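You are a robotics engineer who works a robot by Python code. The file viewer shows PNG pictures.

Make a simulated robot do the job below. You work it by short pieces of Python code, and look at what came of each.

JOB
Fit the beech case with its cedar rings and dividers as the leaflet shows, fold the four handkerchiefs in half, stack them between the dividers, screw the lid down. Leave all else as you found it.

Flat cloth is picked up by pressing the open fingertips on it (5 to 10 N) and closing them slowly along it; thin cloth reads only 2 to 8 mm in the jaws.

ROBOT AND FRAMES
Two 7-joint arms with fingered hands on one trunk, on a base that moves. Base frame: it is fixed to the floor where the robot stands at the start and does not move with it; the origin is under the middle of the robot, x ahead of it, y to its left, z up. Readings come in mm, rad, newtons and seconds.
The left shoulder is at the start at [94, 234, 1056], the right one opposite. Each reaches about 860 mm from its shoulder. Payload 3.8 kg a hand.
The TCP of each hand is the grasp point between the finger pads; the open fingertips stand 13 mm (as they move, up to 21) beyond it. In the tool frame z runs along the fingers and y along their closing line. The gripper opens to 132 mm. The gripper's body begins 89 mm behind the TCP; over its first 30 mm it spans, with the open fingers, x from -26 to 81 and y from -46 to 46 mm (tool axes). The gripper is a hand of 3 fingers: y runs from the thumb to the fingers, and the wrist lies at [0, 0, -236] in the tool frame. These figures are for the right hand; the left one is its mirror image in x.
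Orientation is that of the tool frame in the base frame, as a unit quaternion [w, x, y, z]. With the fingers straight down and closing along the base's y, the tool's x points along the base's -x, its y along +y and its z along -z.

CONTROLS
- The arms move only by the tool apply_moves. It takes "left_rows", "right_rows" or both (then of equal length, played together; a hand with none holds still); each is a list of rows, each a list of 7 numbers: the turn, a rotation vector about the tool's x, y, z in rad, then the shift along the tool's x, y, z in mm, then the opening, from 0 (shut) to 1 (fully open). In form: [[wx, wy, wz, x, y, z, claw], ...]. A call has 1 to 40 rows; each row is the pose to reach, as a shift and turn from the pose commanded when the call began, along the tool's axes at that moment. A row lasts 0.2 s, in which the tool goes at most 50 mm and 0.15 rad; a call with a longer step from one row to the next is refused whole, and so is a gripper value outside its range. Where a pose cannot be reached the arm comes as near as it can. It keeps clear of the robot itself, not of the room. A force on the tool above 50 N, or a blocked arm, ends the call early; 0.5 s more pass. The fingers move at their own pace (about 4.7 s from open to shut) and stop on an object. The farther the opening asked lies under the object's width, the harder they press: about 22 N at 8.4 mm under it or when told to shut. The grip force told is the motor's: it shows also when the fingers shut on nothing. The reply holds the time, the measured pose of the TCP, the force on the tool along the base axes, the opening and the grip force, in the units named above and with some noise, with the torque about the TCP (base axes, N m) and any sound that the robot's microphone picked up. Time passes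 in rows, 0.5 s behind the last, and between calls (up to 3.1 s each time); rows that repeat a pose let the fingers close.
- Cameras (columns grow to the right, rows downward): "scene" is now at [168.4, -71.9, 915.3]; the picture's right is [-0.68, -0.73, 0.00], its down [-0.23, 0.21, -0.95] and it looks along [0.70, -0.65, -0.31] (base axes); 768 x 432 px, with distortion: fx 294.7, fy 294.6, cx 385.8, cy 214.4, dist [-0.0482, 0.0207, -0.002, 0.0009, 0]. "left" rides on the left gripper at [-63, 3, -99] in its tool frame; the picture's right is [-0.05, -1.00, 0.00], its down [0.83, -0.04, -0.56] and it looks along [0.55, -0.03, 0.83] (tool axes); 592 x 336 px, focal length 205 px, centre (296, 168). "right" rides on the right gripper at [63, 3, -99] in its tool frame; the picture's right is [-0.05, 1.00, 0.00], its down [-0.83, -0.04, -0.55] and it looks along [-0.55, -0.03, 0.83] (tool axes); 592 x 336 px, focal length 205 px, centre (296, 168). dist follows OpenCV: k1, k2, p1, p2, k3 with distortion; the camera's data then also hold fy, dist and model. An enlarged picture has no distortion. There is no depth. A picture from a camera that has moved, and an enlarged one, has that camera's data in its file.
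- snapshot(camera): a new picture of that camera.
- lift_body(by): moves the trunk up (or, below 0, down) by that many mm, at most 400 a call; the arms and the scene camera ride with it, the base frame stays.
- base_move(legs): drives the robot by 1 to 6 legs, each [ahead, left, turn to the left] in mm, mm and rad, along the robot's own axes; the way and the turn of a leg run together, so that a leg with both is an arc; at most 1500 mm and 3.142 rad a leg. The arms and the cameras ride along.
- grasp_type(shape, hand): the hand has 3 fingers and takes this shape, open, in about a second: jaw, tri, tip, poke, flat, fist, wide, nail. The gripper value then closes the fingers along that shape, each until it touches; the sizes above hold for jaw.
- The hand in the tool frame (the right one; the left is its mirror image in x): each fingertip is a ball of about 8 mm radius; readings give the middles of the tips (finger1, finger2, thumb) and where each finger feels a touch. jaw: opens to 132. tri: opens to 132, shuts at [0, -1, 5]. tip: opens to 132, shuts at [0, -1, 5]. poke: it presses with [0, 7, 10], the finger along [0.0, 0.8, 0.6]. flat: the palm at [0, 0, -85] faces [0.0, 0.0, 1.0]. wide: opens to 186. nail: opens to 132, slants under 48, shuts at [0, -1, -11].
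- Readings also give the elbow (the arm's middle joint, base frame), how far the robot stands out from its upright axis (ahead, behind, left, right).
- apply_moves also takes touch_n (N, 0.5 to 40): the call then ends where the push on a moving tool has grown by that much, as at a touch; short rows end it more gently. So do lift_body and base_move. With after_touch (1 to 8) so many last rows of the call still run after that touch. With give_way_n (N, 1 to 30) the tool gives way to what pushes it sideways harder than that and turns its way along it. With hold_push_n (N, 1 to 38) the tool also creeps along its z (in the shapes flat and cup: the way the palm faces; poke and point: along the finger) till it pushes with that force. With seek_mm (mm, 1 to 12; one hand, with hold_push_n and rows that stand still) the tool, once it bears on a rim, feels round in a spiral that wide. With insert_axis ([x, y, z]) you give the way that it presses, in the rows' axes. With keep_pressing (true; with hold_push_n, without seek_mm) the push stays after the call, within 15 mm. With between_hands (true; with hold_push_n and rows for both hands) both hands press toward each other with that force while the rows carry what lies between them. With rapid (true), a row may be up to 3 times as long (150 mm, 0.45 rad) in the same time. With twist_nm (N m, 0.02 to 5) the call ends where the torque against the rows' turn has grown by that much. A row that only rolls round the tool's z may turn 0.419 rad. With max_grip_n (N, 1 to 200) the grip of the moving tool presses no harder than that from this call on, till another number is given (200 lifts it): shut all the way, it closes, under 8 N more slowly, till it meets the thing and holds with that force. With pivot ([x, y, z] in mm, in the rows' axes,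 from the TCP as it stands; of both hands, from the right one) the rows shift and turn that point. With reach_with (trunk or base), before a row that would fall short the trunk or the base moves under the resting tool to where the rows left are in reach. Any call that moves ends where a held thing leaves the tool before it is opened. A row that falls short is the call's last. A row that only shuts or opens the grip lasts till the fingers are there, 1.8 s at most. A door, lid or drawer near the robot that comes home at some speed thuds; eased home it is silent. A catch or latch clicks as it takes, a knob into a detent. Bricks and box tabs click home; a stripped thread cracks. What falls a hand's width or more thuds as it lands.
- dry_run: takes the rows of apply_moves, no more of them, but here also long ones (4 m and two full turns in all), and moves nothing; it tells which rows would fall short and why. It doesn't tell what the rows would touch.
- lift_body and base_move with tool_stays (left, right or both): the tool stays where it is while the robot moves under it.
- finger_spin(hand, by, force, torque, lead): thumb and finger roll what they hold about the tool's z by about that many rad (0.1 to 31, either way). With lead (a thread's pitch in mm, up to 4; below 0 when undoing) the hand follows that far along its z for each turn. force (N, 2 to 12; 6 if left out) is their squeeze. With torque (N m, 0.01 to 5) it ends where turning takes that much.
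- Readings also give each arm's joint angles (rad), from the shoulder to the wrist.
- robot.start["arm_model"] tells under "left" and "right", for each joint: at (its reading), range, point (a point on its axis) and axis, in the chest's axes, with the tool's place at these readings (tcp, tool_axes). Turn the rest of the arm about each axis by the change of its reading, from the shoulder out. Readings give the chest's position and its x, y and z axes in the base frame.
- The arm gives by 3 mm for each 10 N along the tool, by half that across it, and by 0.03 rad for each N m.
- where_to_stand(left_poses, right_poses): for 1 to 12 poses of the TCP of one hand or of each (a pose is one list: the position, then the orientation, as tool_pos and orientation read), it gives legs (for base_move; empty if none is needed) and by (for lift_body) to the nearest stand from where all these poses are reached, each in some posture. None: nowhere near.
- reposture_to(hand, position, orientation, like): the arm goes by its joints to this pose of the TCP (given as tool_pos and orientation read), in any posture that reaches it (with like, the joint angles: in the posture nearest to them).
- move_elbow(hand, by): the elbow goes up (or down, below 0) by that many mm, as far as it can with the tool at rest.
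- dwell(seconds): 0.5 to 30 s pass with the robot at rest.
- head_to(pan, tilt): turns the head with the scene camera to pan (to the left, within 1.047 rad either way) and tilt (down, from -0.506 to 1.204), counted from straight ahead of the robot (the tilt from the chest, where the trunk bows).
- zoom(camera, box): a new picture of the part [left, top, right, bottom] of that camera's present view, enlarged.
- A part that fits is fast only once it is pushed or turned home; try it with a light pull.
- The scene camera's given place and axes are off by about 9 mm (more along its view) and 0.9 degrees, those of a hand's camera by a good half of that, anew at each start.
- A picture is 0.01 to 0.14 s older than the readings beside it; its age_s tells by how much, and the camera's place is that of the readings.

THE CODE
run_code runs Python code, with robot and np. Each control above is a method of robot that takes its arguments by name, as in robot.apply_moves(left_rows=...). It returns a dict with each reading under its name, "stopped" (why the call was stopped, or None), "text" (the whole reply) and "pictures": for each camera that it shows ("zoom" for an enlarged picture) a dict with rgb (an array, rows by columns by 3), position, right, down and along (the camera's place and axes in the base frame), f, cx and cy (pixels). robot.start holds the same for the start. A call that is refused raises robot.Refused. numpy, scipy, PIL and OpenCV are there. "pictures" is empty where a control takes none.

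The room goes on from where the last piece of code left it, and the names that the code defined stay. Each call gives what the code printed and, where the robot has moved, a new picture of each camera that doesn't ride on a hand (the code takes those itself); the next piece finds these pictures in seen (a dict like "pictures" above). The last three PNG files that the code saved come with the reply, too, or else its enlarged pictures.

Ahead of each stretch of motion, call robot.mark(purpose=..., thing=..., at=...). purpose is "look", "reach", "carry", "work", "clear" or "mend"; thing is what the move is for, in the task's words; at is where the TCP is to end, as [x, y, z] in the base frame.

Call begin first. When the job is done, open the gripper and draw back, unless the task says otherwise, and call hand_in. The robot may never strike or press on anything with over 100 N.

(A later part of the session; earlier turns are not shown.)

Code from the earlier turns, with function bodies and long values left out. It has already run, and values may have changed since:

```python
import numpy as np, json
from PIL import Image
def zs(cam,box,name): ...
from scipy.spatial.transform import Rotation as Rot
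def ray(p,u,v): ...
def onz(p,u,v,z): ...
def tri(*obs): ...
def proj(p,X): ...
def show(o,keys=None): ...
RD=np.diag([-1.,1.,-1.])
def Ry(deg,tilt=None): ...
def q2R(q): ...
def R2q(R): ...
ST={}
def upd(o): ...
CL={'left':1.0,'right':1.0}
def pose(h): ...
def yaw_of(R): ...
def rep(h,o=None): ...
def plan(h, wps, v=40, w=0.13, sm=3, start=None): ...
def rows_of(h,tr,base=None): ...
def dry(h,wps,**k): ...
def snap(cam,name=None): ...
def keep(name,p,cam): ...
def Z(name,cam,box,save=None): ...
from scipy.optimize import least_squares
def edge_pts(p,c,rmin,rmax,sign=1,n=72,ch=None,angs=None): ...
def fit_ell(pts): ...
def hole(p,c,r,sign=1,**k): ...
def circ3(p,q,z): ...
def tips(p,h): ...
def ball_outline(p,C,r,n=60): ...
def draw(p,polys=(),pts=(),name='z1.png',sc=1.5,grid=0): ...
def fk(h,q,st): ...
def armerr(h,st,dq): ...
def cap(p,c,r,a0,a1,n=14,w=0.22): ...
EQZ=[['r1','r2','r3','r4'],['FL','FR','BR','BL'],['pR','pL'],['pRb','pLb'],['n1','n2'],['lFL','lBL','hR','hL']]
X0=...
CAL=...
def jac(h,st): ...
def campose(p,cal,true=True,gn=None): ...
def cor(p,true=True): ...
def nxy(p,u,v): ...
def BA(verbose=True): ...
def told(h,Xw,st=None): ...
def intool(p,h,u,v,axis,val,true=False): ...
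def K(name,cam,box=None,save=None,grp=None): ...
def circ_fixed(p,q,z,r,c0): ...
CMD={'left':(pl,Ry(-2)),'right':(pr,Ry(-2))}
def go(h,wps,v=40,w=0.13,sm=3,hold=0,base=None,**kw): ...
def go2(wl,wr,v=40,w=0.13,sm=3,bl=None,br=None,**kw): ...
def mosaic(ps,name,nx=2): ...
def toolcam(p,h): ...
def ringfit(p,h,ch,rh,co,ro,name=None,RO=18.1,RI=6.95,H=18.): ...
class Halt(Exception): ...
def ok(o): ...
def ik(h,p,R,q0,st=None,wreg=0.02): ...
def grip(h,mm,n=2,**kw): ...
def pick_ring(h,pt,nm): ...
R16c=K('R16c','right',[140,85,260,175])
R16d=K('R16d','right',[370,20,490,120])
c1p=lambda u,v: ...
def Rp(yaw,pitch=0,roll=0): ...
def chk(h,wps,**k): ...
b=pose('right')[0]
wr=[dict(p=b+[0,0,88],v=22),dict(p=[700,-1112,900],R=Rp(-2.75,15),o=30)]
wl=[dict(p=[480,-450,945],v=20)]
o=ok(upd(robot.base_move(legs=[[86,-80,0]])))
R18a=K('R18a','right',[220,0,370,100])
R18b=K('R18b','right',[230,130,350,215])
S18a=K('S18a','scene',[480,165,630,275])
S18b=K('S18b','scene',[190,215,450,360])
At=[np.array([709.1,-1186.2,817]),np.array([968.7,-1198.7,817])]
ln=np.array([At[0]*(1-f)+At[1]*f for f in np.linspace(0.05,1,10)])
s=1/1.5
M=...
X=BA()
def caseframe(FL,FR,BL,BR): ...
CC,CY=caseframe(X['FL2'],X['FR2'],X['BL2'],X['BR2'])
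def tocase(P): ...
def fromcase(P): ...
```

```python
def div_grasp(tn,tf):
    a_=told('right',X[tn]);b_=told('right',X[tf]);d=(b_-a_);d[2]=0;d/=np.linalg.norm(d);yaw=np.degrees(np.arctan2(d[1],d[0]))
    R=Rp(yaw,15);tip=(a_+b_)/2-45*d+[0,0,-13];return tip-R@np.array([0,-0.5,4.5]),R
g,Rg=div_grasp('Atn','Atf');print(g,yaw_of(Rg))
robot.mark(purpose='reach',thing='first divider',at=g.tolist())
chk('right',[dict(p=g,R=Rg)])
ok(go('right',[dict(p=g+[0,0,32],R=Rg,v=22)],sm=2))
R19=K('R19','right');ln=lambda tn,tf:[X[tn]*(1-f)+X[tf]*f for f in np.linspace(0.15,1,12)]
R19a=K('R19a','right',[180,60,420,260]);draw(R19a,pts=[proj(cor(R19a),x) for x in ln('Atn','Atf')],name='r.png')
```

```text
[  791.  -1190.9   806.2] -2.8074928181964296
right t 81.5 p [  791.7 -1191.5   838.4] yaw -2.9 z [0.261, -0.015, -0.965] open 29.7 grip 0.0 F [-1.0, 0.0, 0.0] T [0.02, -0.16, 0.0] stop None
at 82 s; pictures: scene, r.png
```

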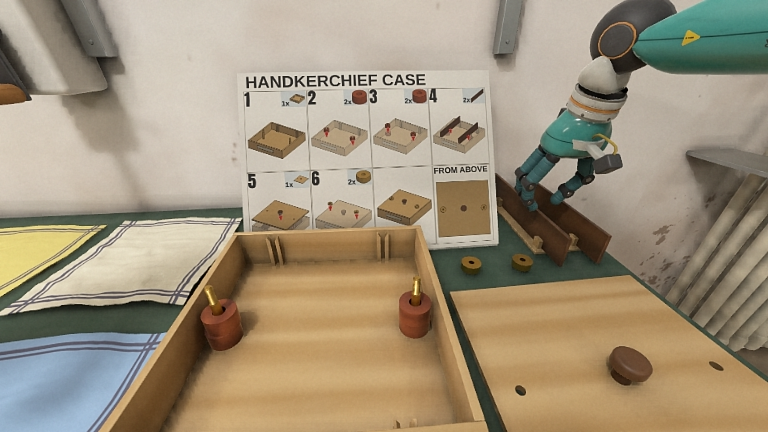

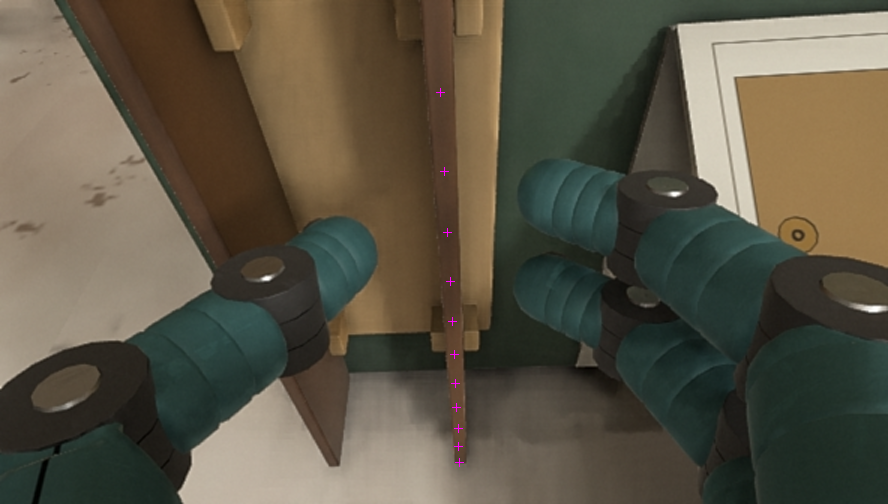

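```python
ok(go('right',[dict(p=g,R=Rg,v=10)],sm=1,touch_n=6))
o=grip('right',0,2,max_grip_n=25)
R20=K('R20','right',[180,60,420,260],'r.png');S20=K('S20','scene',[480,165,630,275],'z1.png');show(o,['right_finger'])
```

```text
right t 83.3 p [  790.7 -1191.1   805.7] yaw -2.8 z [0.254, -0.014, -0.967] open 29.7 grip 0.0 F [-0.6, 0.1, -0.3] T [-0.01, -0.11, -0.01] stop None
right t 85.1 p [  790.7 -1190.9   805.9] yaw -2.8 z [0.254, -0.012, -0.967] open 3.1 grip 21.9 F [-0.5, 0.6, 0.0] T [0.0, -0.07, 0.0] stop None
    {'left_mean force': [-0.17, 0.08, -0.25], 'right_mean force': [-0.6, 0.2, -0.11], 'right_touch': [[10.4, 1.7, 4.8], [-11.9, 2.5, 5.0], [0.2, -2.8, 2.9]]}
right_fingertips [[12.3, 8.2, 4.7], [-11.6, 7.8, 5.1], [-0.2, -8.9, 4.0]]
at 85 s; pictures: scene, r.png, z1.png
```

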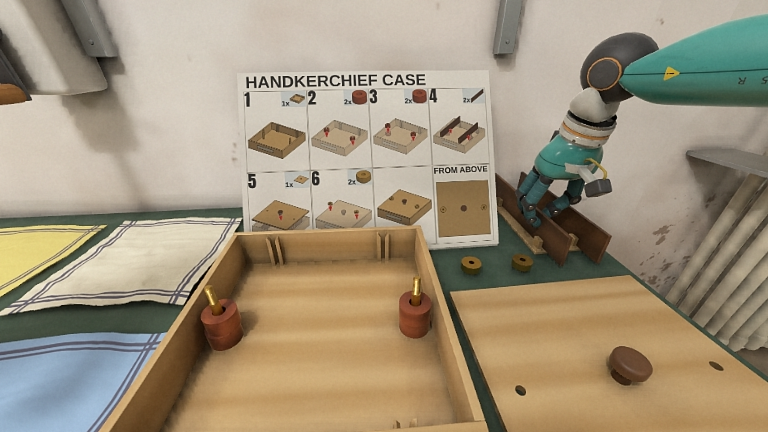

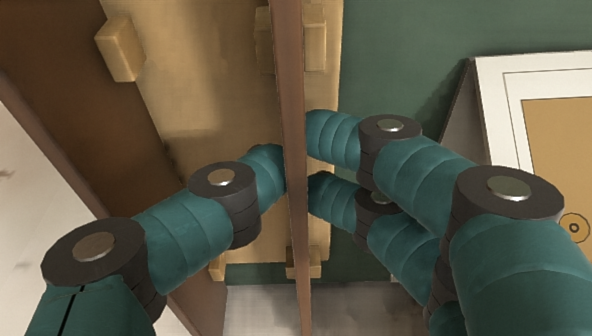

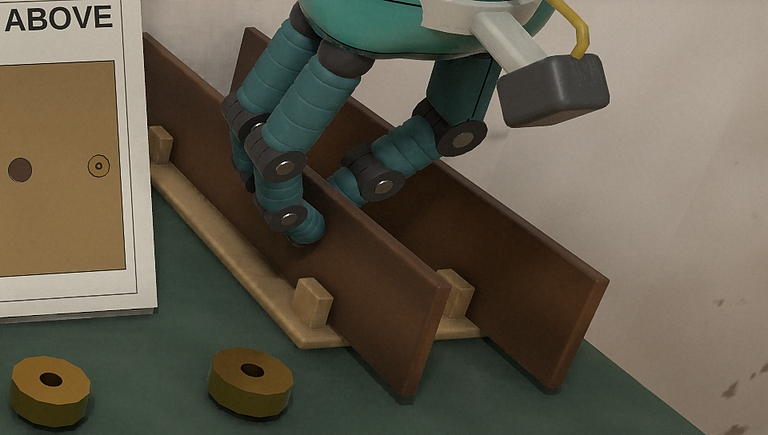

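```python
def attach(h,pts):
    P,R=pose(h);return [R.T@(told(h,x)-P) for x in pts]
DV=attach('right',[X['Atn'],X['Atf'],X['Atn']-[0,0,52],X['Atf']-[0,0,52]]);print(DV)
def div_target(DV,side,zbot,st=None):
    # tool pose that puts the divider level in line with a slot
    ex=DV[1]-DV[0]+DV[3]-DV[2];ex/=np.linalg.norm(ex);ez=DV[0]-DV[2]+DV[1]-DV[3];ez-=ex*(ez@ex);ez/=np.linalg.norm(ez)
    A=np.c_[ex,np.cross(ez,ex),ez];cb=(DV[2]+DV[3])/2
    n=told('right',fromcase([-130,side*80.6,zbot]),st);f=told('right',fromcase([130,side*80.6,zbot]),st);u=told('right',fromcase([0,side*80.6,zbot+50]),st)
    wx=(f-n)/np.linalg.norm(f-n);wz=u-(n+f)/2;wz-=wx*(wz@wx);wz/=np.linalg.norm(wz)
    R=np.c_[wx,np.cross(wz,wx),wz]@A.T;return (n+f)/2-R@cb,R
gp,gR=div_target(DV,1,836);print(gp,yaw_of(gR),gR[:,2])
b=pose('right')[0]
wr=[dict(p=b+[0,0,40],v=14),dict(p=b+[-10,0,85],v=30),dict(p=[630,-1180,905]),dict(p=gp+[0,-25,30],R=gR),dict(p=gp,v=15)]
chk('right',wr+[dict(p=gp-[0,0,70])])
robot.mark(purpose='carry',thing='first divider to the left slots',at=gp.tolist())
ok(go('right',wr))
o=upd(robot.head_to(pan=0.0,tilt=0.8));show(o,['joint a','chest'])
R21=K('R21','right',None,'r.png')
```

```text
[array([ 78.6,  -0.5, -30.4]), array([-173.1,   -0.6,   36.6]), array([92. , -0.5, 19.9]), array([-159.7,   -0.7,   86.8])]
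[ 602.7 -745.1  876.8] -4.634152458521628 [ 0.3 -0.  -1. ]
right t 90.4 p [ 602.9 -745.1  876.3] yaw -4.5 z [0.257, -0.016, -0.966] open 3.1 grip 21.9 F [-0.6, -0.2, -0.7] T [0.03, -0.09, 0.01] stop None
    {'right_touch': [[11.7, 1.8, 4.5], [-12.5, 1.9, 4.2], [-0.5, -4.5, 3.4]]}
left_joint angles [1.203, 1.536, -1.077, 2.14, -1.52, 1.429, 0.897]
right_joint angles [1.154, 0.037, -0.922, 1.581, -2.513, 1.927, 3.007]
chest position [184.2, -850.8, 1179.4]
chest axes [[0.989, -0.0009, -0.1477], [0.0009, 1.0, 0.0], [0.1477, -0.0001, 0.989]]
at 92 s; pictures: scene, r.png
```

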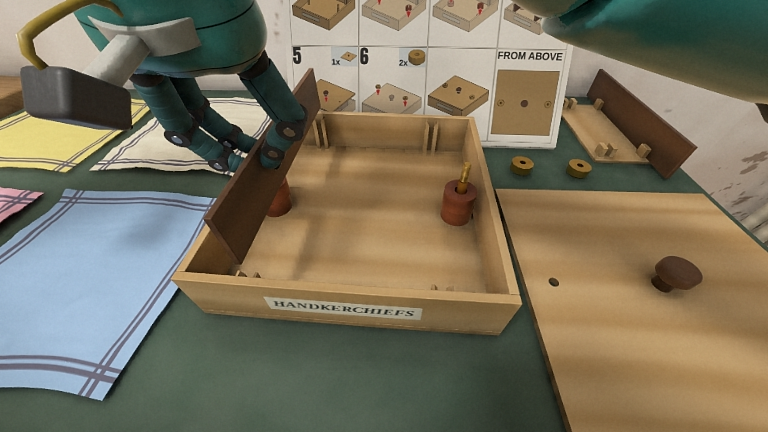

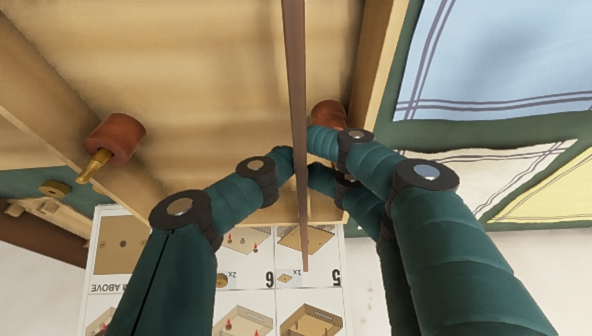

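```python
def untold(h,Xt,st=None):
    A,V=jac(h,st or ST);w=CAL['q'+h]@A;v=CAL['q'+h]@V;Xt=np.array(Xt,float);return Xt+np.cross(w,Xt)+v
def held(h,pts):
    P,R=pose(h);return [untold(h,P+R@x) for x in pts]
def seg(p,a,b,n=12): return [proj(p,np.array(a)*(1-f)+np.array(b)*f) for f in np.linspace(0,1,n)]
def casepts(): return [fromcase(x) for x in([-140,138,822.3],[-140,-138,822.3],[140,138,822.3],[140,-138,822.3],[0,108.5,844.4],[0,-108.5,844.4],[126.3,80.6,768.2],[126.3,-80.6,768.2])]
S21a=K('S21a','scene',[165,190,300,300]);S21b=K('S21b','scene',[270,60,390,160]);S21=K('S21','scene');L21=K('L21','left')
W=held('right',DV);print([tocase(w) for w in W])
for p,nm in((S21a,'z1.png'),(S21b,'z2.png'),(L21,'z3.png')):
    q=cor(p);draw(p,pts=[proj(q,x) for x in W+casepts()],name=nm,sc=1.5)
```

```text
[array([-131.3,   79.3,  887.2]), array([129.1,  80.5, 888.3]), array([-131.1,   79.6,  835.2]), array([129.4,  80.7, 836.3])]
at 92 s; pictures: z1.png, z2.png, z3.png
```

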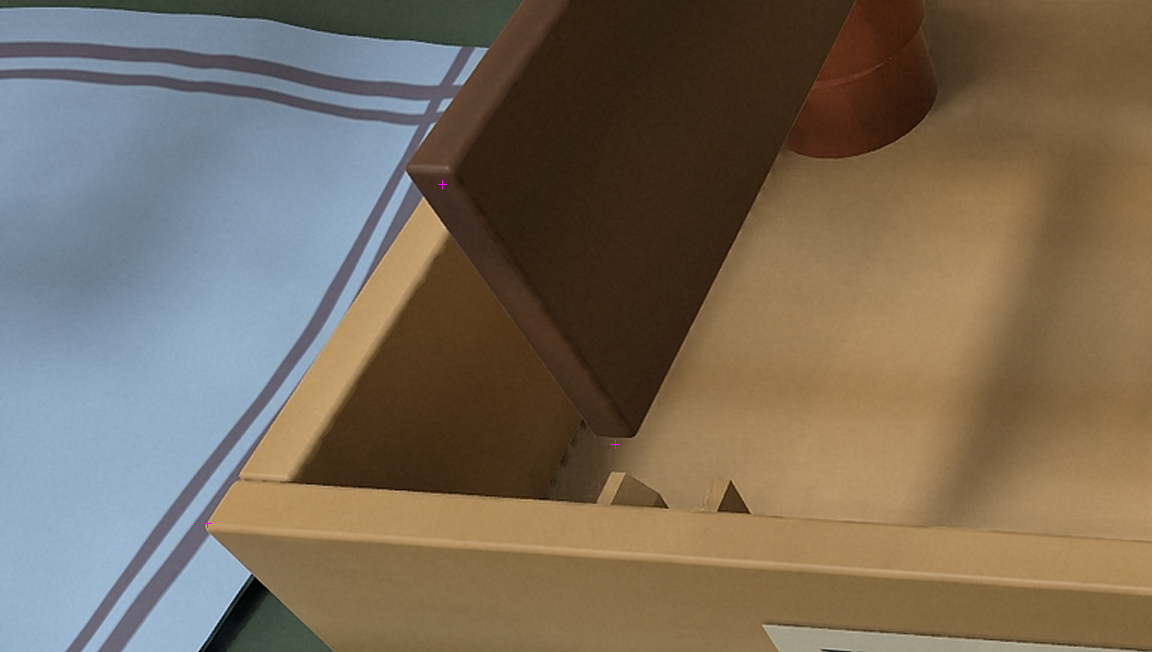

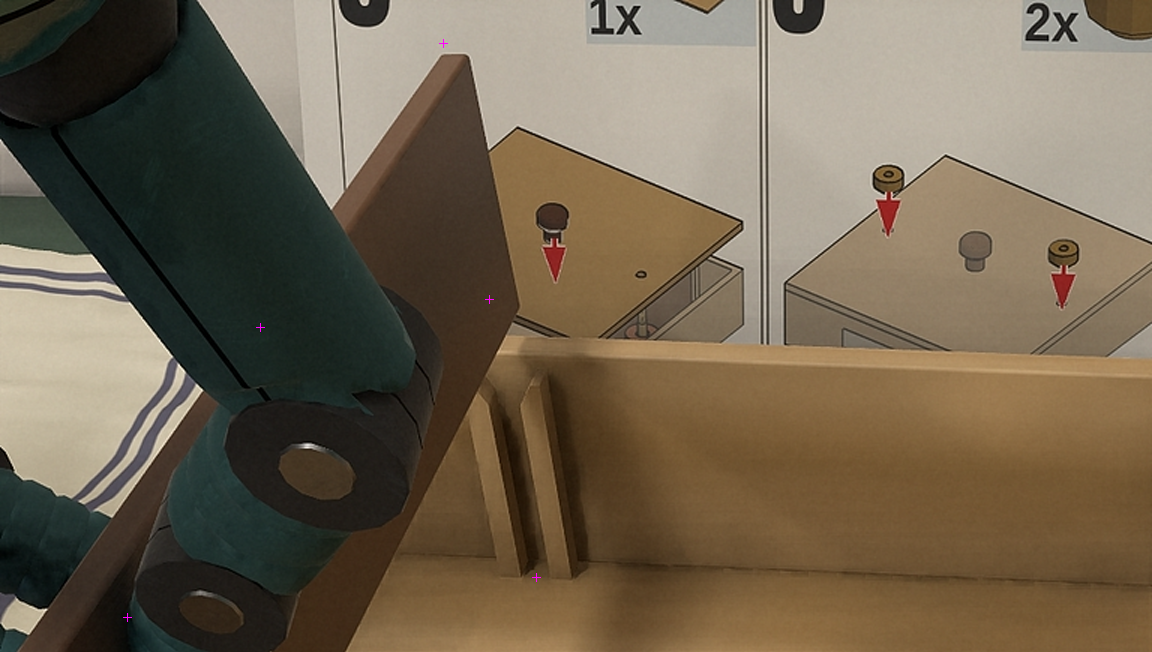

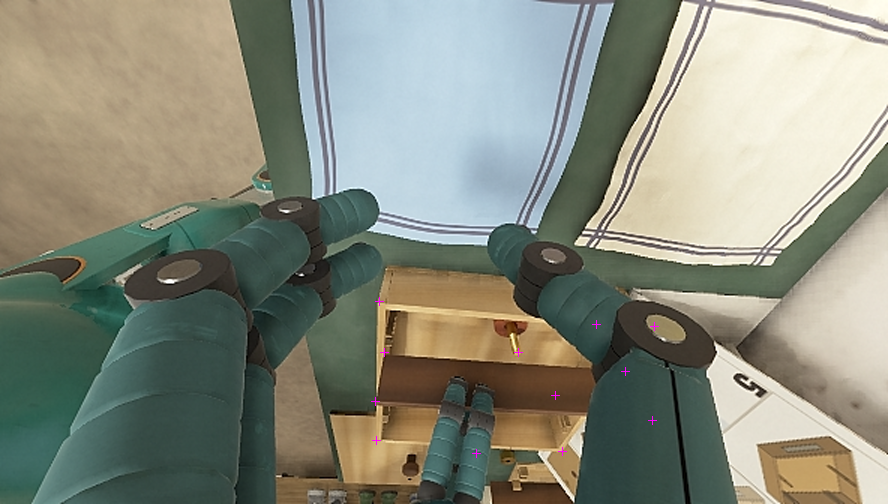

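```python
L21a=K('L21a','left',[225,205,325,300]);R21a=K('R21a','right',[255,190,355,285]);R21b=K('R21b','right',[240,0,350,100])
q=cor(L21a);draw(L21a,pts=[proj(q,x) for x in W+casepts()],name='z1.png',sc=1.5)
q=cor(R21a);draw(R21a,pts=[proj(q,x) for x in W+casepts()],name='z2.png',sc=1.5)
q=cor(R21b);draw(R21b,pts=seg(q,W[0],W[1],40),name='z3.png',sc=1.5)
```

```text
at 92 s; pictures: z1.png, z2.png, z3.png
```

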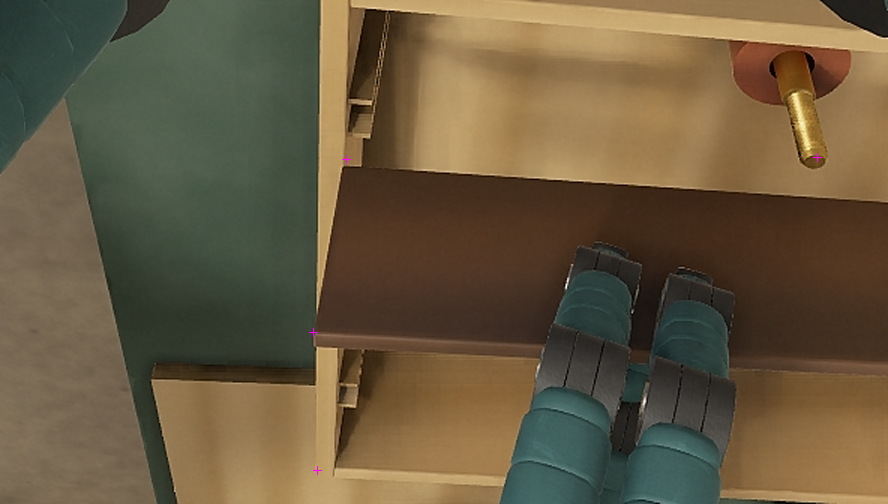

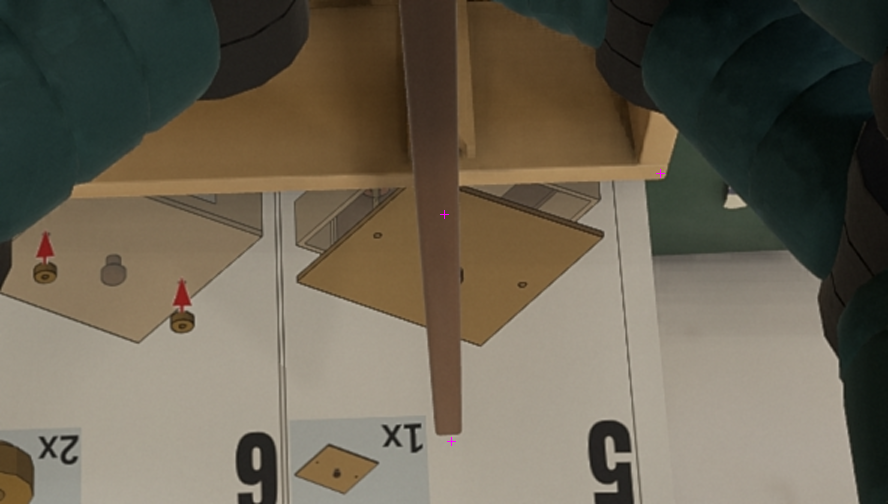

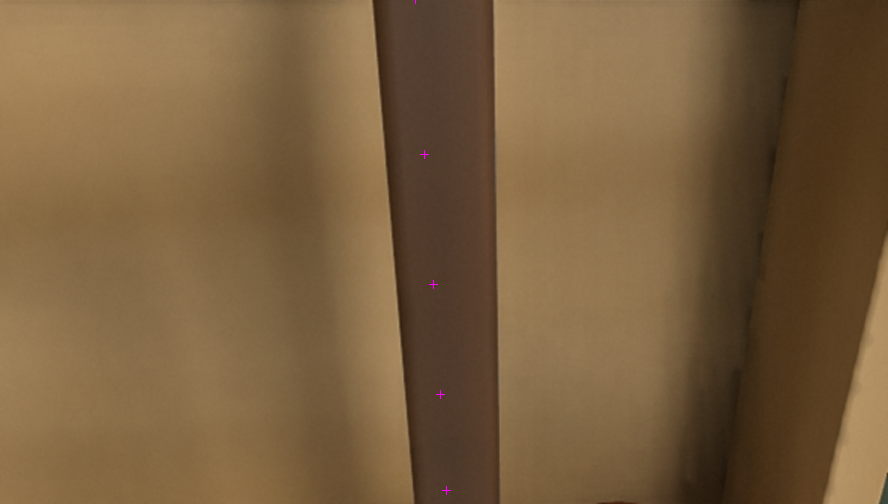

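```python
def fitbody(obs,x0,prior=None):
    # obs: (picture, body point, u, v, sigma); pose in the case frame: rotvec, shift
    def f(x):
        R=Rot.from_rotvec(x[:3]);r=[]
        for q,P,u,v,s_ in obs: r+=list((proj(q,fromcase(R.apply(P)+x[3:]))-[u,v])/s_)
        if prior is not None: r+=list((x-x0)/prior)
        return np.array(r)
    s=least_squares(f,x0);print('rot deg',np.round(np.degrees(s.x[:3]),2).tolist(),'pos',s.x[3:],'res',np.round(s.fun,1));return s.x
qa,qb,ql,qr=cor(S21a),cor(S21b),cor(L21a),cor(R21a)
offL=proj(ql,fromcase([0,108.5,844.4]))-np.array([815,160])*s;print('offL',offL,'offS',proj(qa,fromcase([-140,138,822.3]))-np.array([206,525])*s,'offR',proj(qr,fromcase([140,138,822.3]))-np.array([665,179])*s)
print('front ribs',[tocase(onz(qa,u*s,v*s,815)) for u,v in((618,473),(724,480))],'back ribs',[tocase(onz(qb,u*s,v*s,768.2)) for u,v in((515,576),(561,578))])
ob=[(qa,[-130,0,52],429.5*s,168*s,1.5),(qa,[-130,0,0],616*s,437*s,1.5),(qb,[130,0,52],456.5*s,55*s,1.5),(qb,[130,-3,0],519.5*s,313*s,1.5),
 (ql,[-130,3,0],343*s+offL[0],167*s+offL[1],2.5),(ql,[-130,-3,52],315*s+offL[0],346*s+offL[1],2.5)]
xd=fitbody(ob,np.array([0,0,0,0,80,836.]))
Rd=Rot.from_rotvec(xd[:3]);Wc=[Rd.apply(P)+xd[3:] for P in([-130,0,52],[130,0,52],[-130,0,0],[130,0,0])];print(Wc)
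print('right cam far top',proj(qr,fromcase(Wc[1]))*1.5)
```

```text
offL [ 2.  -1.4] offS [ 0.8 -0.7] offR [-3.2 -3.4]
front ribs [array([-123.6,   90.1,  815. ]), array([-123.6,   74.4,  815. ])] back ribs [array([126.5,  85.8, 768.2]), array([126.5,  74.6, 768.2])]
rot deg [-1.66, 0.69, -0.33] pos [ -1.3  77.9 835.6] res [ 0.2 -0.3 -0.1  0.  -0.4  0.5  0.5 -0.6 -0.2 -1.1 -0.8  0.4]
[array([-130.6,   80.2,  889.2]), array([129.4,  78.6, 886.1]), array([-131.3,   78.7,  837.2]), array([128.7,  77.1, 834.1])]
right cam far top [443.1 430.4]
at 92 s; pictures: none, as the robot has not moved
```

```python
DV=attach('right',[fromcase(w) for w in Wc])
g1,gR=div_target(DV,1,827);g2,_=div_target(DV,1,766.5);print(g1,g2,yaw_of(gR),gR[:,2])
wr=[dict(p=g1,R=gR,v=4,w=0.012),dict(p=g1-[0,0,20],v=3),dict(p=g2,v=4.5)]
chk('right',wr,sm=1)
robot.mark(purpose='carry',thing='first divider into the left slots',at=g2.tolist())
o=go('right',wr,sm=1,touch_n=6)
print([tocase(w) for w in held('right',DV)])
S22a=K('S22a','scene',[165,190,300,300]);S22b=K('S22b','scene',[270,80,390,180]);mosaic([S22a,S22b],'z1.png');R22=K('R22','right',None,'r.png')
```

```text
[ 603.7 -744.2  867.2] [ 603.5 -744.2  806.7] -4.010085689983092 [ 0.3  0.  -1. ]
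right t 94.9 p [ 600.9 -743.1  840. ] yaw -4.2 z [0.268, 0.006, -0.963] open 3.1 grip 21.7 F [-4.2, -0.3, 0.0] T [-0.09, -0.22, 0.01] stop stopped in row 14 (right hand): the force on the tool changed by as much as was asked; the commanded pose now lies on the row's line, as far along as the tool got
    {'right_touch': [[12.3, 2.2, 5.0], [-12.1, 3.0, 4.7], [0.3, -3.8, 3.5]], 'stopped in row 14 (right hand)': "the force on the tool changed by as much as was asked; the commanded pose now lies on the row's line, as far along as the tool got"}
[array([-132.7,   81.8,  852. ]), array([127.3,  81. , 851.3]), array([-132.9,   81.4,  800. ]), array([127.1,  80.5, 799.3])]
at 95 s; pictures: scene, z1.png, r.png
```

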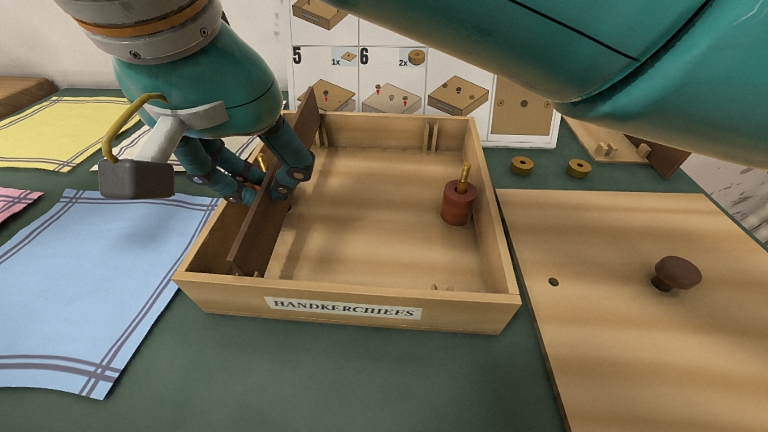

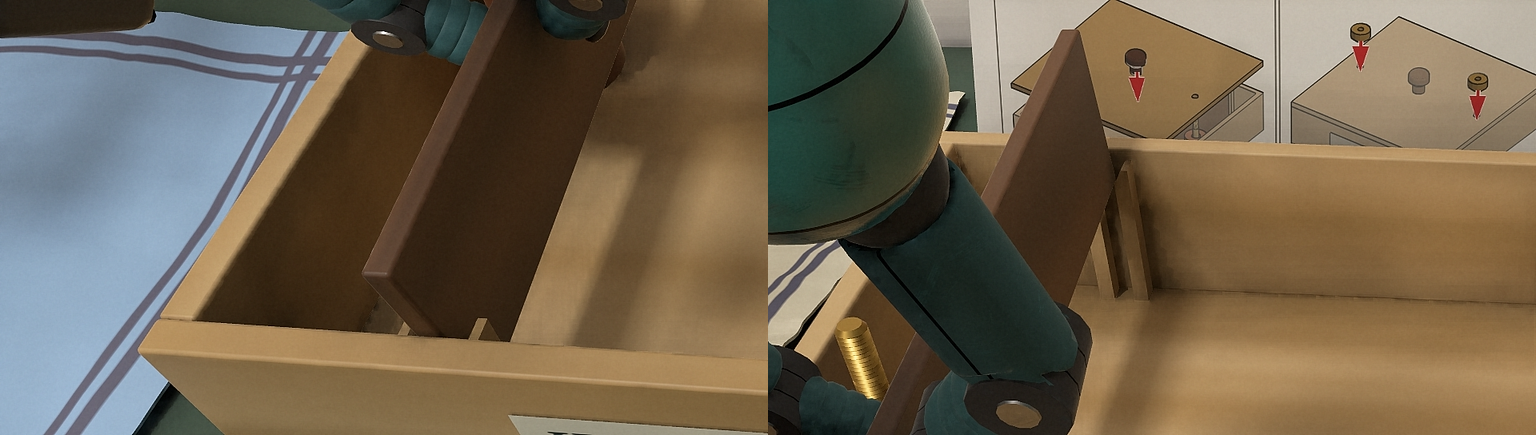

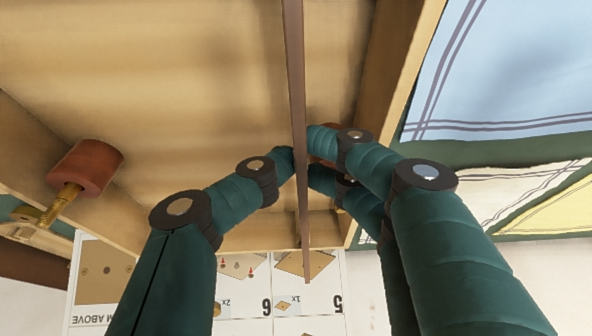

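```python
S22c=K('S22c','scene',[295,100,355,150],'z1.png');R22a=K('R22a','right',[255,195,355,295],'z2.png');L22=K('L22','left',[220,190,440,315],'z3.png')
qa,qb=cor(S22a),cor(S22b)
ob=[(qa,[-130,0,52],376,274,1.5),(qb,[130,0,52],1069-768,30,1.5),(qb,[130,-3,0],1118-768,181,2)]
xd=fitbody(ob,np.array([0,0,0,0,80,806.]),prior=np.array([.03,.1,.05,10,10,20]))
Rd=Rot.from_rotvec(xd[:3]);Wc=[Rd.apply(P)+xd[3:] for P in([-130,0,52],[130,0,52],[-130,0,0],[130,0,0])];print(Wc)
print(proj(qa,fromcase([-140,138,822.3])),proj(cor(S22c),fromcase([126.3,80.6,768.2])));show(ST,['right_joint','chest'])
```

```text
rot deg [-2.41, -4.1, 0.11] pos [ -0.   79.7 803.2] res [-0.   0.   0.4 -0.1 -0.6  0.1 -1.4 -0.7  0.  -0.  -0.  -0.1]
[array([-133.4,   81.4,  845.7]), array([125.9,  82.3, 864.3]), array([-129.7,   79.2,  793.9]), array([129.7,  80.1, 812.5])]
[139.1 348.2] [369.6 420.7]
right_joint angles [1.094, 0.045, -0.977, 1.564, -2.562, 1.834, 3.007]
chest position [183.8, -850.9, 1179.4]
chest axes [[0.9891, -0.0009, -0.1473], [0.001, 1.0, 0.0001], [0.1473, -0.0002, 0.9891]]
at 95 s; pictures: z1.png, z2.png, z3.png
```

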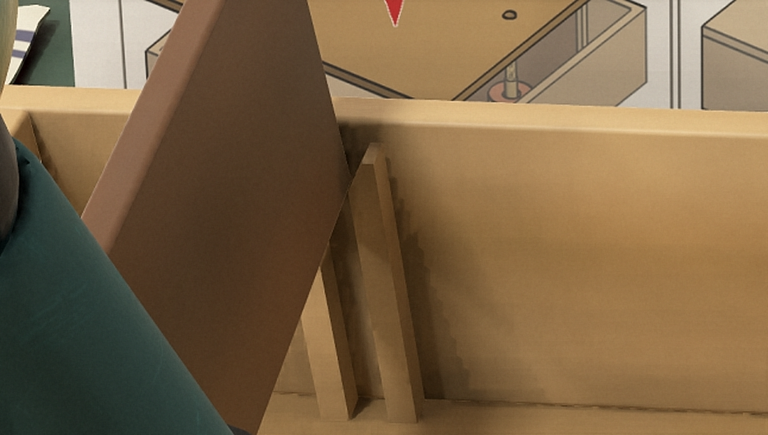

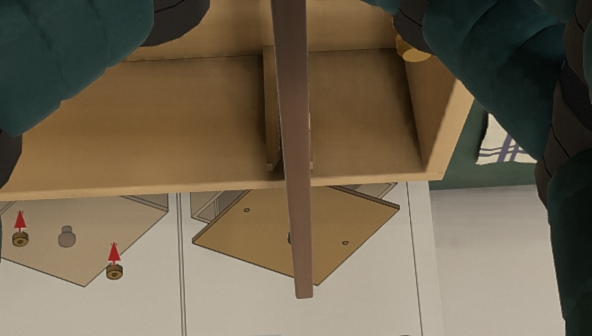

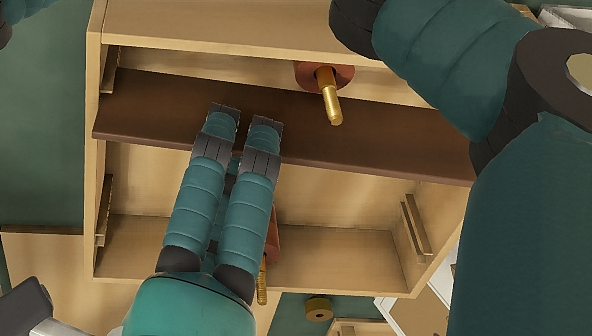

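```python
ql,qr=cor(L22),cor(R22a)
offL=proj(ql,fromcase([0,108.5,844.4]))-np.array([335,121]);print('offL',offL,proj(ql,fromcase([0,-108.5,844.4])),proj(ql,fromcase([-140,-138,822.3])),proj(ql,fromcase([140,-138,822.3])))
offR=proj(qr,fromcase([140,138,822.3]))-np.array([443,181]);print('offR',offR)
def fitbody(obs,x0,prior=None,lines=()):
    def f(x):
        R=Rot.from_rotvec(x[:3]);r=[]
        for q,P,u,v,s_ in obs: r+=list((proj(q,fromcase(R.apply(P)+x[3:]))-[u,v])/s_)
        for q,P,Q,u,v,s_ in lines:
            a_=proj(q,fromcase(R.apply(P)+x[3:]));b_=proj(q,fromcase(R.apply(Q)+x[3:]));d=(b_-a_)/np.linalg.norm(b_-a_);r.append((d[0]*(v-a_[1])-d[1]*(u-a_[0]))/s_)
        if prior is not None: r+=list((x-x0)/prior)
        return np.array(r)
    s=least_squares(f,x0);print('rot deg',np.round(np.degrees(s.x[:3]),2).tolist(),'pos',s.x[3:],'res',np.round(s.fun,1));return s.x
ob=[(qa,[-130,0,52],376,274,1.5),(qb,[130,0,52],1069-768,30,1.5),(ql,[-130,3,0],118+offL[0],67+offL[1],1.5),(ql,[-130,-3,52],92+offL[0],138+offL[1],1.5),(qr,[130,0,52],304.5+offR[0],298+offR[1],2.5)]
li=[(qb,[130,-3,52],[130,-3,0],1110-768,150,1.5),(qa,[-130,-3,0],[130,-3,0],514,340,1.5),(qa,[-130,-3,0],[130,-3,0],603,90,1.5),(qb,[-130,-3,0],[130,-3,0],1090-768,250,1.5),(ql,[-130,-3,52],[130,-3,52],465+offL[0],185+offL[1],1.5),(qa,[-130,3,0],[-130,3,52],405,322,1.5)]
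xd=fitbody(ob,xd,lines=li)
Rd=Rot.from_rotvec(xd[:3]);Wc=[Rd.apply(P)+xd[3:] for P in([-130,0,52],[130,0,52],[-130,0,0],[130,0,0])];print(Wc)
qc=cor(S22c)
print('back inner top',tocase(onz(qc,600,130,822.3)),'back outer top',tocase(onz(qc,600,107,822.3)),'back inner floor',tocase(onz(qc,600,407,768.2)))
print('front inner top',tocase(onz(qa,600,350,822.3)),'front outer top',tocase(onz(qa,600,381,822.3)))
print('R16',tocase(onz(cor(R16c),165,86,822.3)),tocase(onz(cor(R16d),975-592,68,822.3)))
draw(S22c,[seg(qc,fromcase(Rd.apply([130,-3,52])+xd[3:]),fromcase(Rd.apply([130,-3,0])+xd[3:])),seg(qc,fromcase(Rd.apply([60,-3,0])+xd[3:]),fromcase(Rd.apply([130,-3,0])+xd[3:]))],name='z1.png')
```

```text
offL [ 3.1 -1.1] [263.6 301.3] [ 84.4 278.7] [416.5 297.3]
offR [-3.3 -5.3]
rot deg [-2.56, -4.26, -0.0] pos [  1.3  80.4 802.1] res [-0.  -0.8 -0.   0.4 -4.7 -2.9 -0.2 -1.6  1.2  0.8 -0.9  0.7 -1.3 -0.6 -1.8 -1.4]
[array([-132.2,   82.5,  844.3]), array([127.1,  83. , 863.6]), array([-128.4,   80.2,  792.5]), array([130.9,  80.6, 811.8])]
back inner top [133.   35.2 822.3] back outer top [140.6  36.4 822.3] back inner floor [133.7  40.2 768.2]
front inner top [-133.2   43.6  822.3] front outer top [-140.1   41.4  822.3]
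R16 [ 130.9 -130.4  822.3] [-132.5 -130.5  822.3]
at 95 s; pictures: z1.png
```

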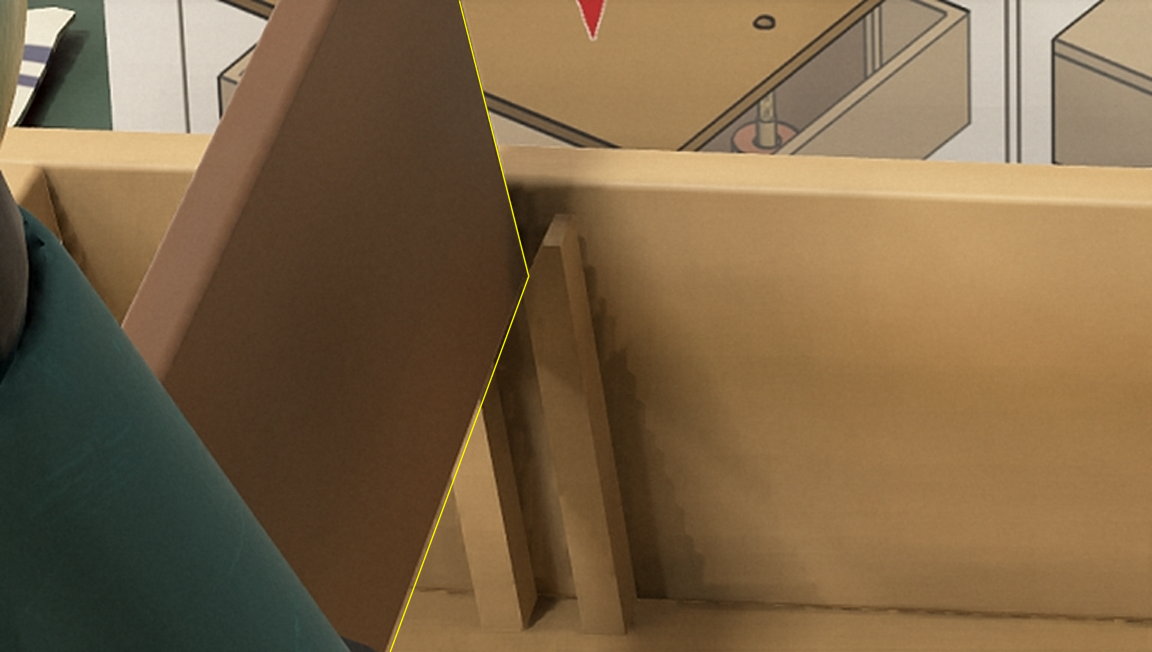

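```python
import re
def cmdpose(h,n=8):
    P,R=pose(h);acc=[];rng=np.random.default_rng(0)
    for k in range(n):
        d=R.T@(np.ones(3)*((k+.5)/n-.5))
        for rz in(0,np.pi):
            o_=robot.dry_run(**{h+'_rows':[[0,0,float(rz),*map(float,d),CL[h]]]})
            key=[k_ for k_ in o_ if 'fingertips at the last pose' in k_][0]
            acc.append(np.mean(o_[key],0)-R@d)
    return np.mean(acc,0)-R[:,2]*np.mean(np.array(ST[h+'_fingertips'])[:,2])
print(cmdpose('right'),pose('right')[0],g1,np.round(gR[:,2],3).tolist())
```

```text
[ 603.  -743.9  840.8] [ 600.9 -743.1  840. ] [ 603.7 -744.2  867.2] [0.271, 0.015, -0.962]
at 95 s; pictures: scene
```

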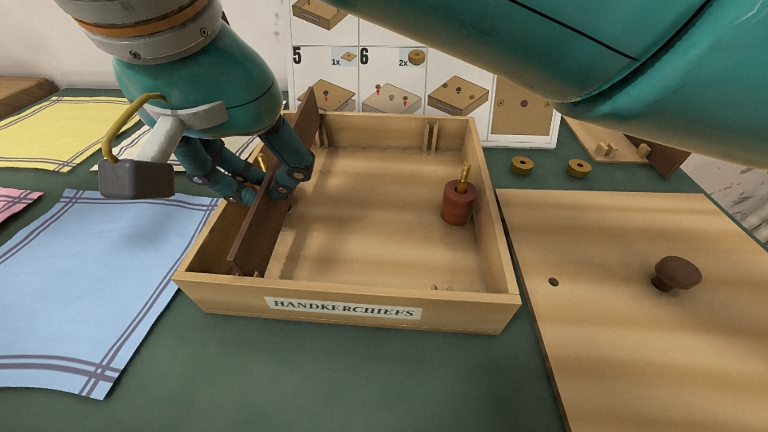

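```python
DV=attach('right',[fromcase(w) for w in Wc]);base=(cmdpose('right'),gR)
g1,gR1=div_target(DV,1,799);g2,_=div_target(DV,1,766.5);g1[0]-=0.5;g2[0]-=0.5;print(g1,g2,yaw_of(gR1),np.round(gR1[:,2],3).tolist())
wr=[dict(p=g1,R=gR1,v=3,w=0.025),dict(p=g2,v=4)]
chk('right',wr,sm=1,start=base)
robot.mark(purpose='carry',thing='first divider into the left slots',at=g2.tolist())
o=go('right',wr,sm=1,touch_n=8,base=base)
print([tocase(w) for w in held('right',DV)])
S23a=K('S23a','scene',[165,190,300,300]);S23b=K('S23b','scene',[270,80,390,180]);mosaic([S23a,S23b],'z1.png');L23=K('L23','left',[220,190,440,315],'z3.png')
```

```text
[ 602.1 -744.9  840.6] [ 602.  -745.   808.1] -4.410639283147752 [0.2, 0.055, -0.978]
right t 97.8 p [ 602.2 -745.1  809.8] yaw -4.6 z [0.201, 0.049, -0.978] open 3.1 grip 21.8 F [-1.1, -0.5, 4.5] T [-0.03, -0.21, 0.0] stop None
    {'right_touch': [[10.8, 1.4, 5.3], [-11.7, 2.8, 4.1], [-0.3, -3.0, 3.8]]}
[array([-130.2,   80.7,  820.1]), array([129.8,  80. , 820.5]), array([-130.1,   80.5,  768.1]), array([129.9,  79.7, 768.5])]
at 98 s; pictures: scene, z1.png, z3.png
```

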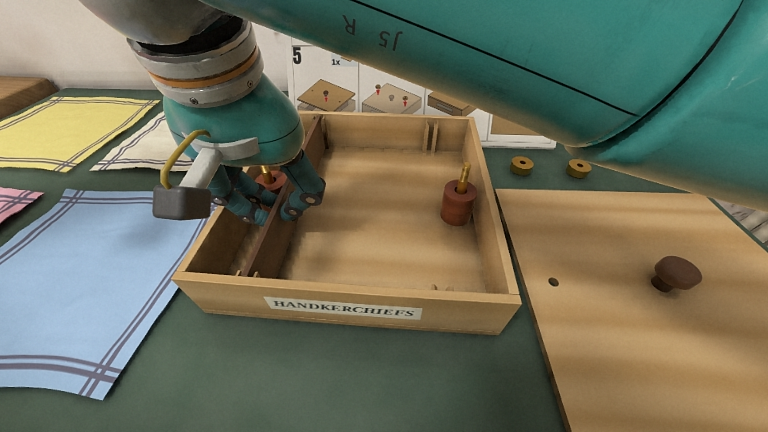

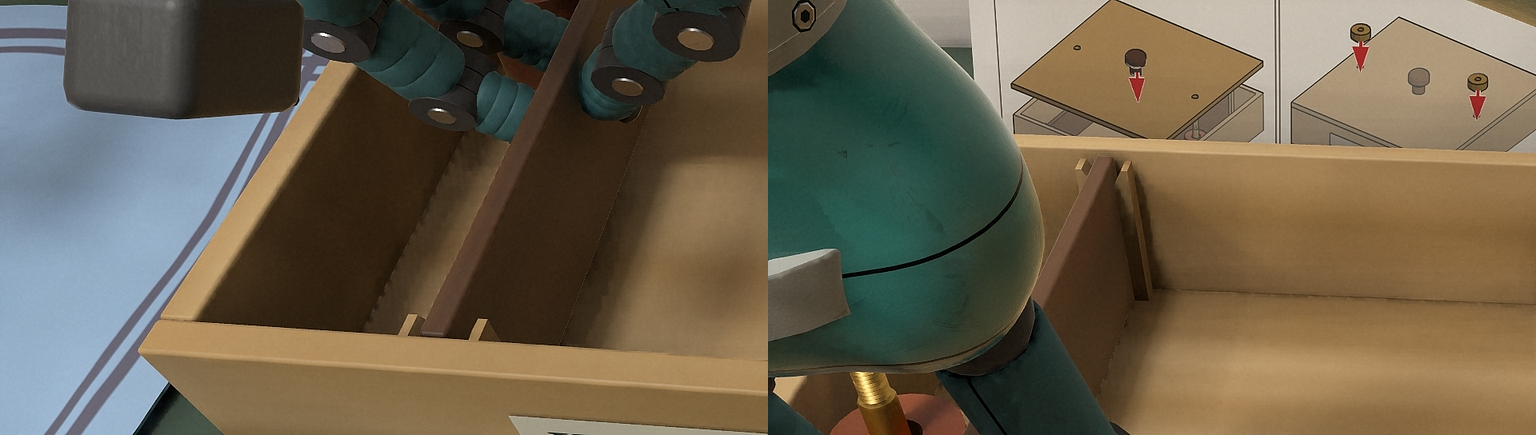

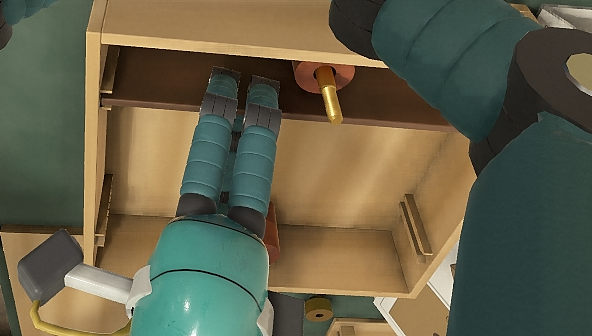

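```python
base=CMD['right']
robot.mark(purpose='clear',thing='first divider',at=(base[0]+[0,0,75]).tolist())
ok(grip('right',18,1))
g,Rg=div_grasp('Btn','Btf');print(g,yaw_of(Rg))
wr=[dict(p=base[0]+[0,0,75],v=25),dict(p=g+[-15,10,75],R=Rg,o=30),dict(p=g+[0,0,32],v=20)]
chk('right',wr+[dict(p=g)],start=base)
robot.mark(purpose='reach',thing='second divider',at=g.tolist())
ok(go('right',wr,base=base))
g,Rg=div_grasp('Btn','Btf');print(g,yaw_of(Rg))
R24a=K('R24a','right',[180,60,420,260]);draw(R24a,pts=[proj(cor(R24a),x) for x in ln('Btn','Btf')],name='r.png')
S24=K('S24','scene',[560,50,720,200]);draw(S24,pts=[proj(cor(S24),X[n]) for n in('Btn','Btf','n2')],name='z1.png',sc=1)
```

```text
right t 99.8 p [ 602.1 -745.1  810.1] yaw -4.7 z [0.197, 0.049, -0.979] open 18.5 grip 0.0 F [-0.6, 0.0, -0.2] T [0.01, -0.1, -0.01] stop None
    {'left_mean force': [-0.21, -0.06, -0.15], 'right_mean force': [-0.62, 0.13, 0.16]}
[  789.1 -1254.5   806.1] -2.491012418035601
right t 104.5 p [  786.5 -1255.9   839.6] yaw -2.8 z [0.256, -0.014, -0.967] open 28.3 grip 0.0 F [-0.9, 0.2, 0.0] T [-0.02, -0.14, -0.01] stop None
[  787.6 -1255.2   806.5] -2.5101947062261
at 105 s; pictures: scene, r.png, z1.png
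```

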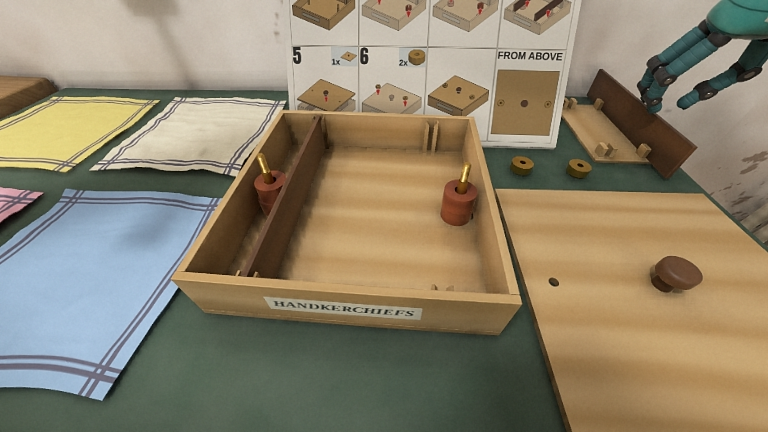

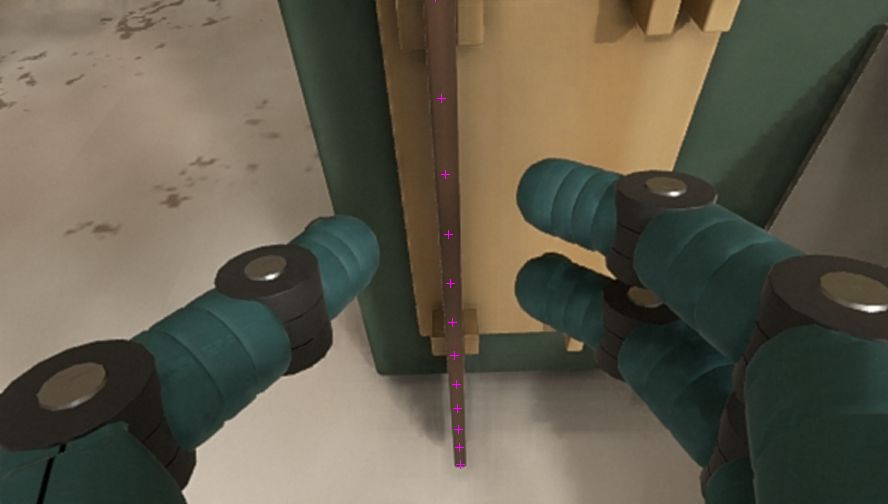

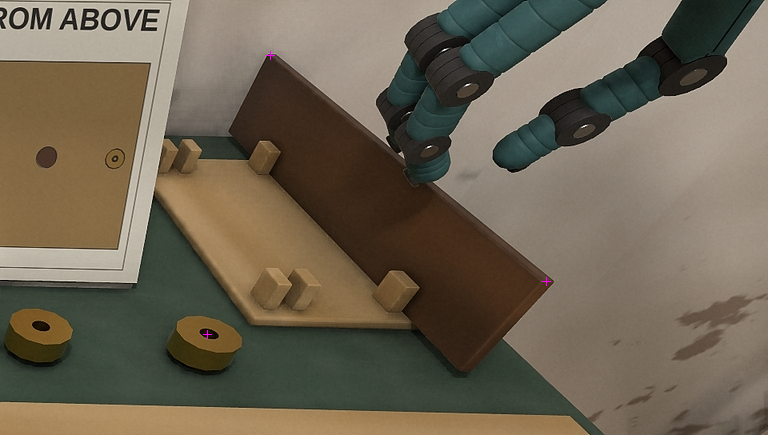

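```python
ok(go('right',[dict(p=g,R=Rg,v=10)],sm=1,touch_n=6))
o=grip('right',0,2,max_grip_n=25)
if not 1.5<ST['right_opening']<7: raise Halt('grip')
DV=attach('right',[X['Btn'],X['Btf'],X['Btn']-[0,0,52],X['Btf']-[0,0,52]])
gp,gR=div_target(DV,-1,832);gp[0]-=0.5;b=pose('right')[0]
wr=[dict(p=b+[0,0,40],v=14),dict(p=b+[-10,0,85],v=30),dict(p=[630,-1200,905]),dict(p=gp+[0,-5,38],R=gR),dict(p=gp,v=14)]
chk('right',wr+[dict(p=gp-[0,0,70])])
robot.mark(purpose='carry',thing='second divider to the right slots',at=gp.tolist())
ok(go('right',wr))
W=held('right',DV);print([tocase(w) for w in W])
S25a=K('S25a','scene',[385,195,520,305]);S25b=K('S25b','scene',[380,60,500,160]);L25=K('L25','left',[215,240,445,336]);R25a=K('R25a','right',[255,190,355,285])
def ov(p,pts,sc=1.0):
    q=cor(p);draw(p,pts=[proj(q,x) for x in pts],name='tmp.png',sc=sc);return np.array(Image.open('tmp.png'))
mosaic([ov(S25a,W+casepts()),ov(S25b,W+casepts())],'z1.png');mosaic([ov(L25,W+casepts()),ov(R25a,W+casepts())],'z2.png');import os;os.remove('tmp.png')
```

```text
right t 106.2 p [  787.  -1255.    806.7] yaw -2.8 z [0.258, -0.014, -0.966] open 28.3 grip 0.1 F [-1.1, 0.2, -0.2] T [-0.02, -0.18, 0.0] stop None
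right t 108.2 p [  786.9 -1255.1   806.6] yaw -2.8 z [0.256, -0.014, -0.967] open 0.0 grip 22.0 F [-0.8, 0.1, -0.1] T [0.03, -0.1, 0.0] stop None
    {'left_mean force': [-0.09, -0.15, -0.19], 'right_mean force': [-0.83, 0.23, -0.03], 'right_touch': [[11.3, 4.4, 5.8], [-11.7, 4.3, 4.7], [-0.3, -1.6, 4.1]]}
Traceback (most recent call last):
  File "code55", line 4, in <module>
    if not 1.5<ST['right_opening']<7: raise Halt('grip')
                                      ^^^^^^^^^^^^^^^^^^
Halt: grip
at 108 s; pictures: scene
```

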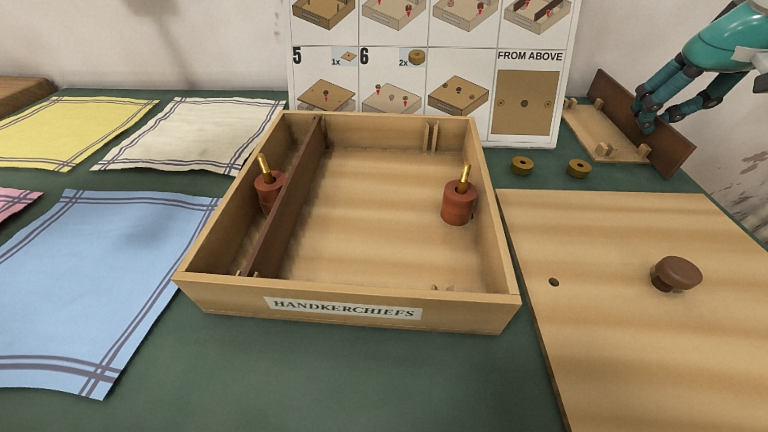

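```python
R25=K('R25x','right',[180,60,420,260],'r.png',grp='R25x');show(ST,['right_finger','right_touch'])
```

```text
right_fingertips [[12.3, 9.4, 5.9], [-11.7, 10.9, 5.2], [0.2, -8.1, 4.0]]
right_touch [[11.3, 4.4, 5.8], [-11.7, 4.3, 4.7], [-0.3, -1.6, 4.1]]
at 108 s; pictures: r.png
```

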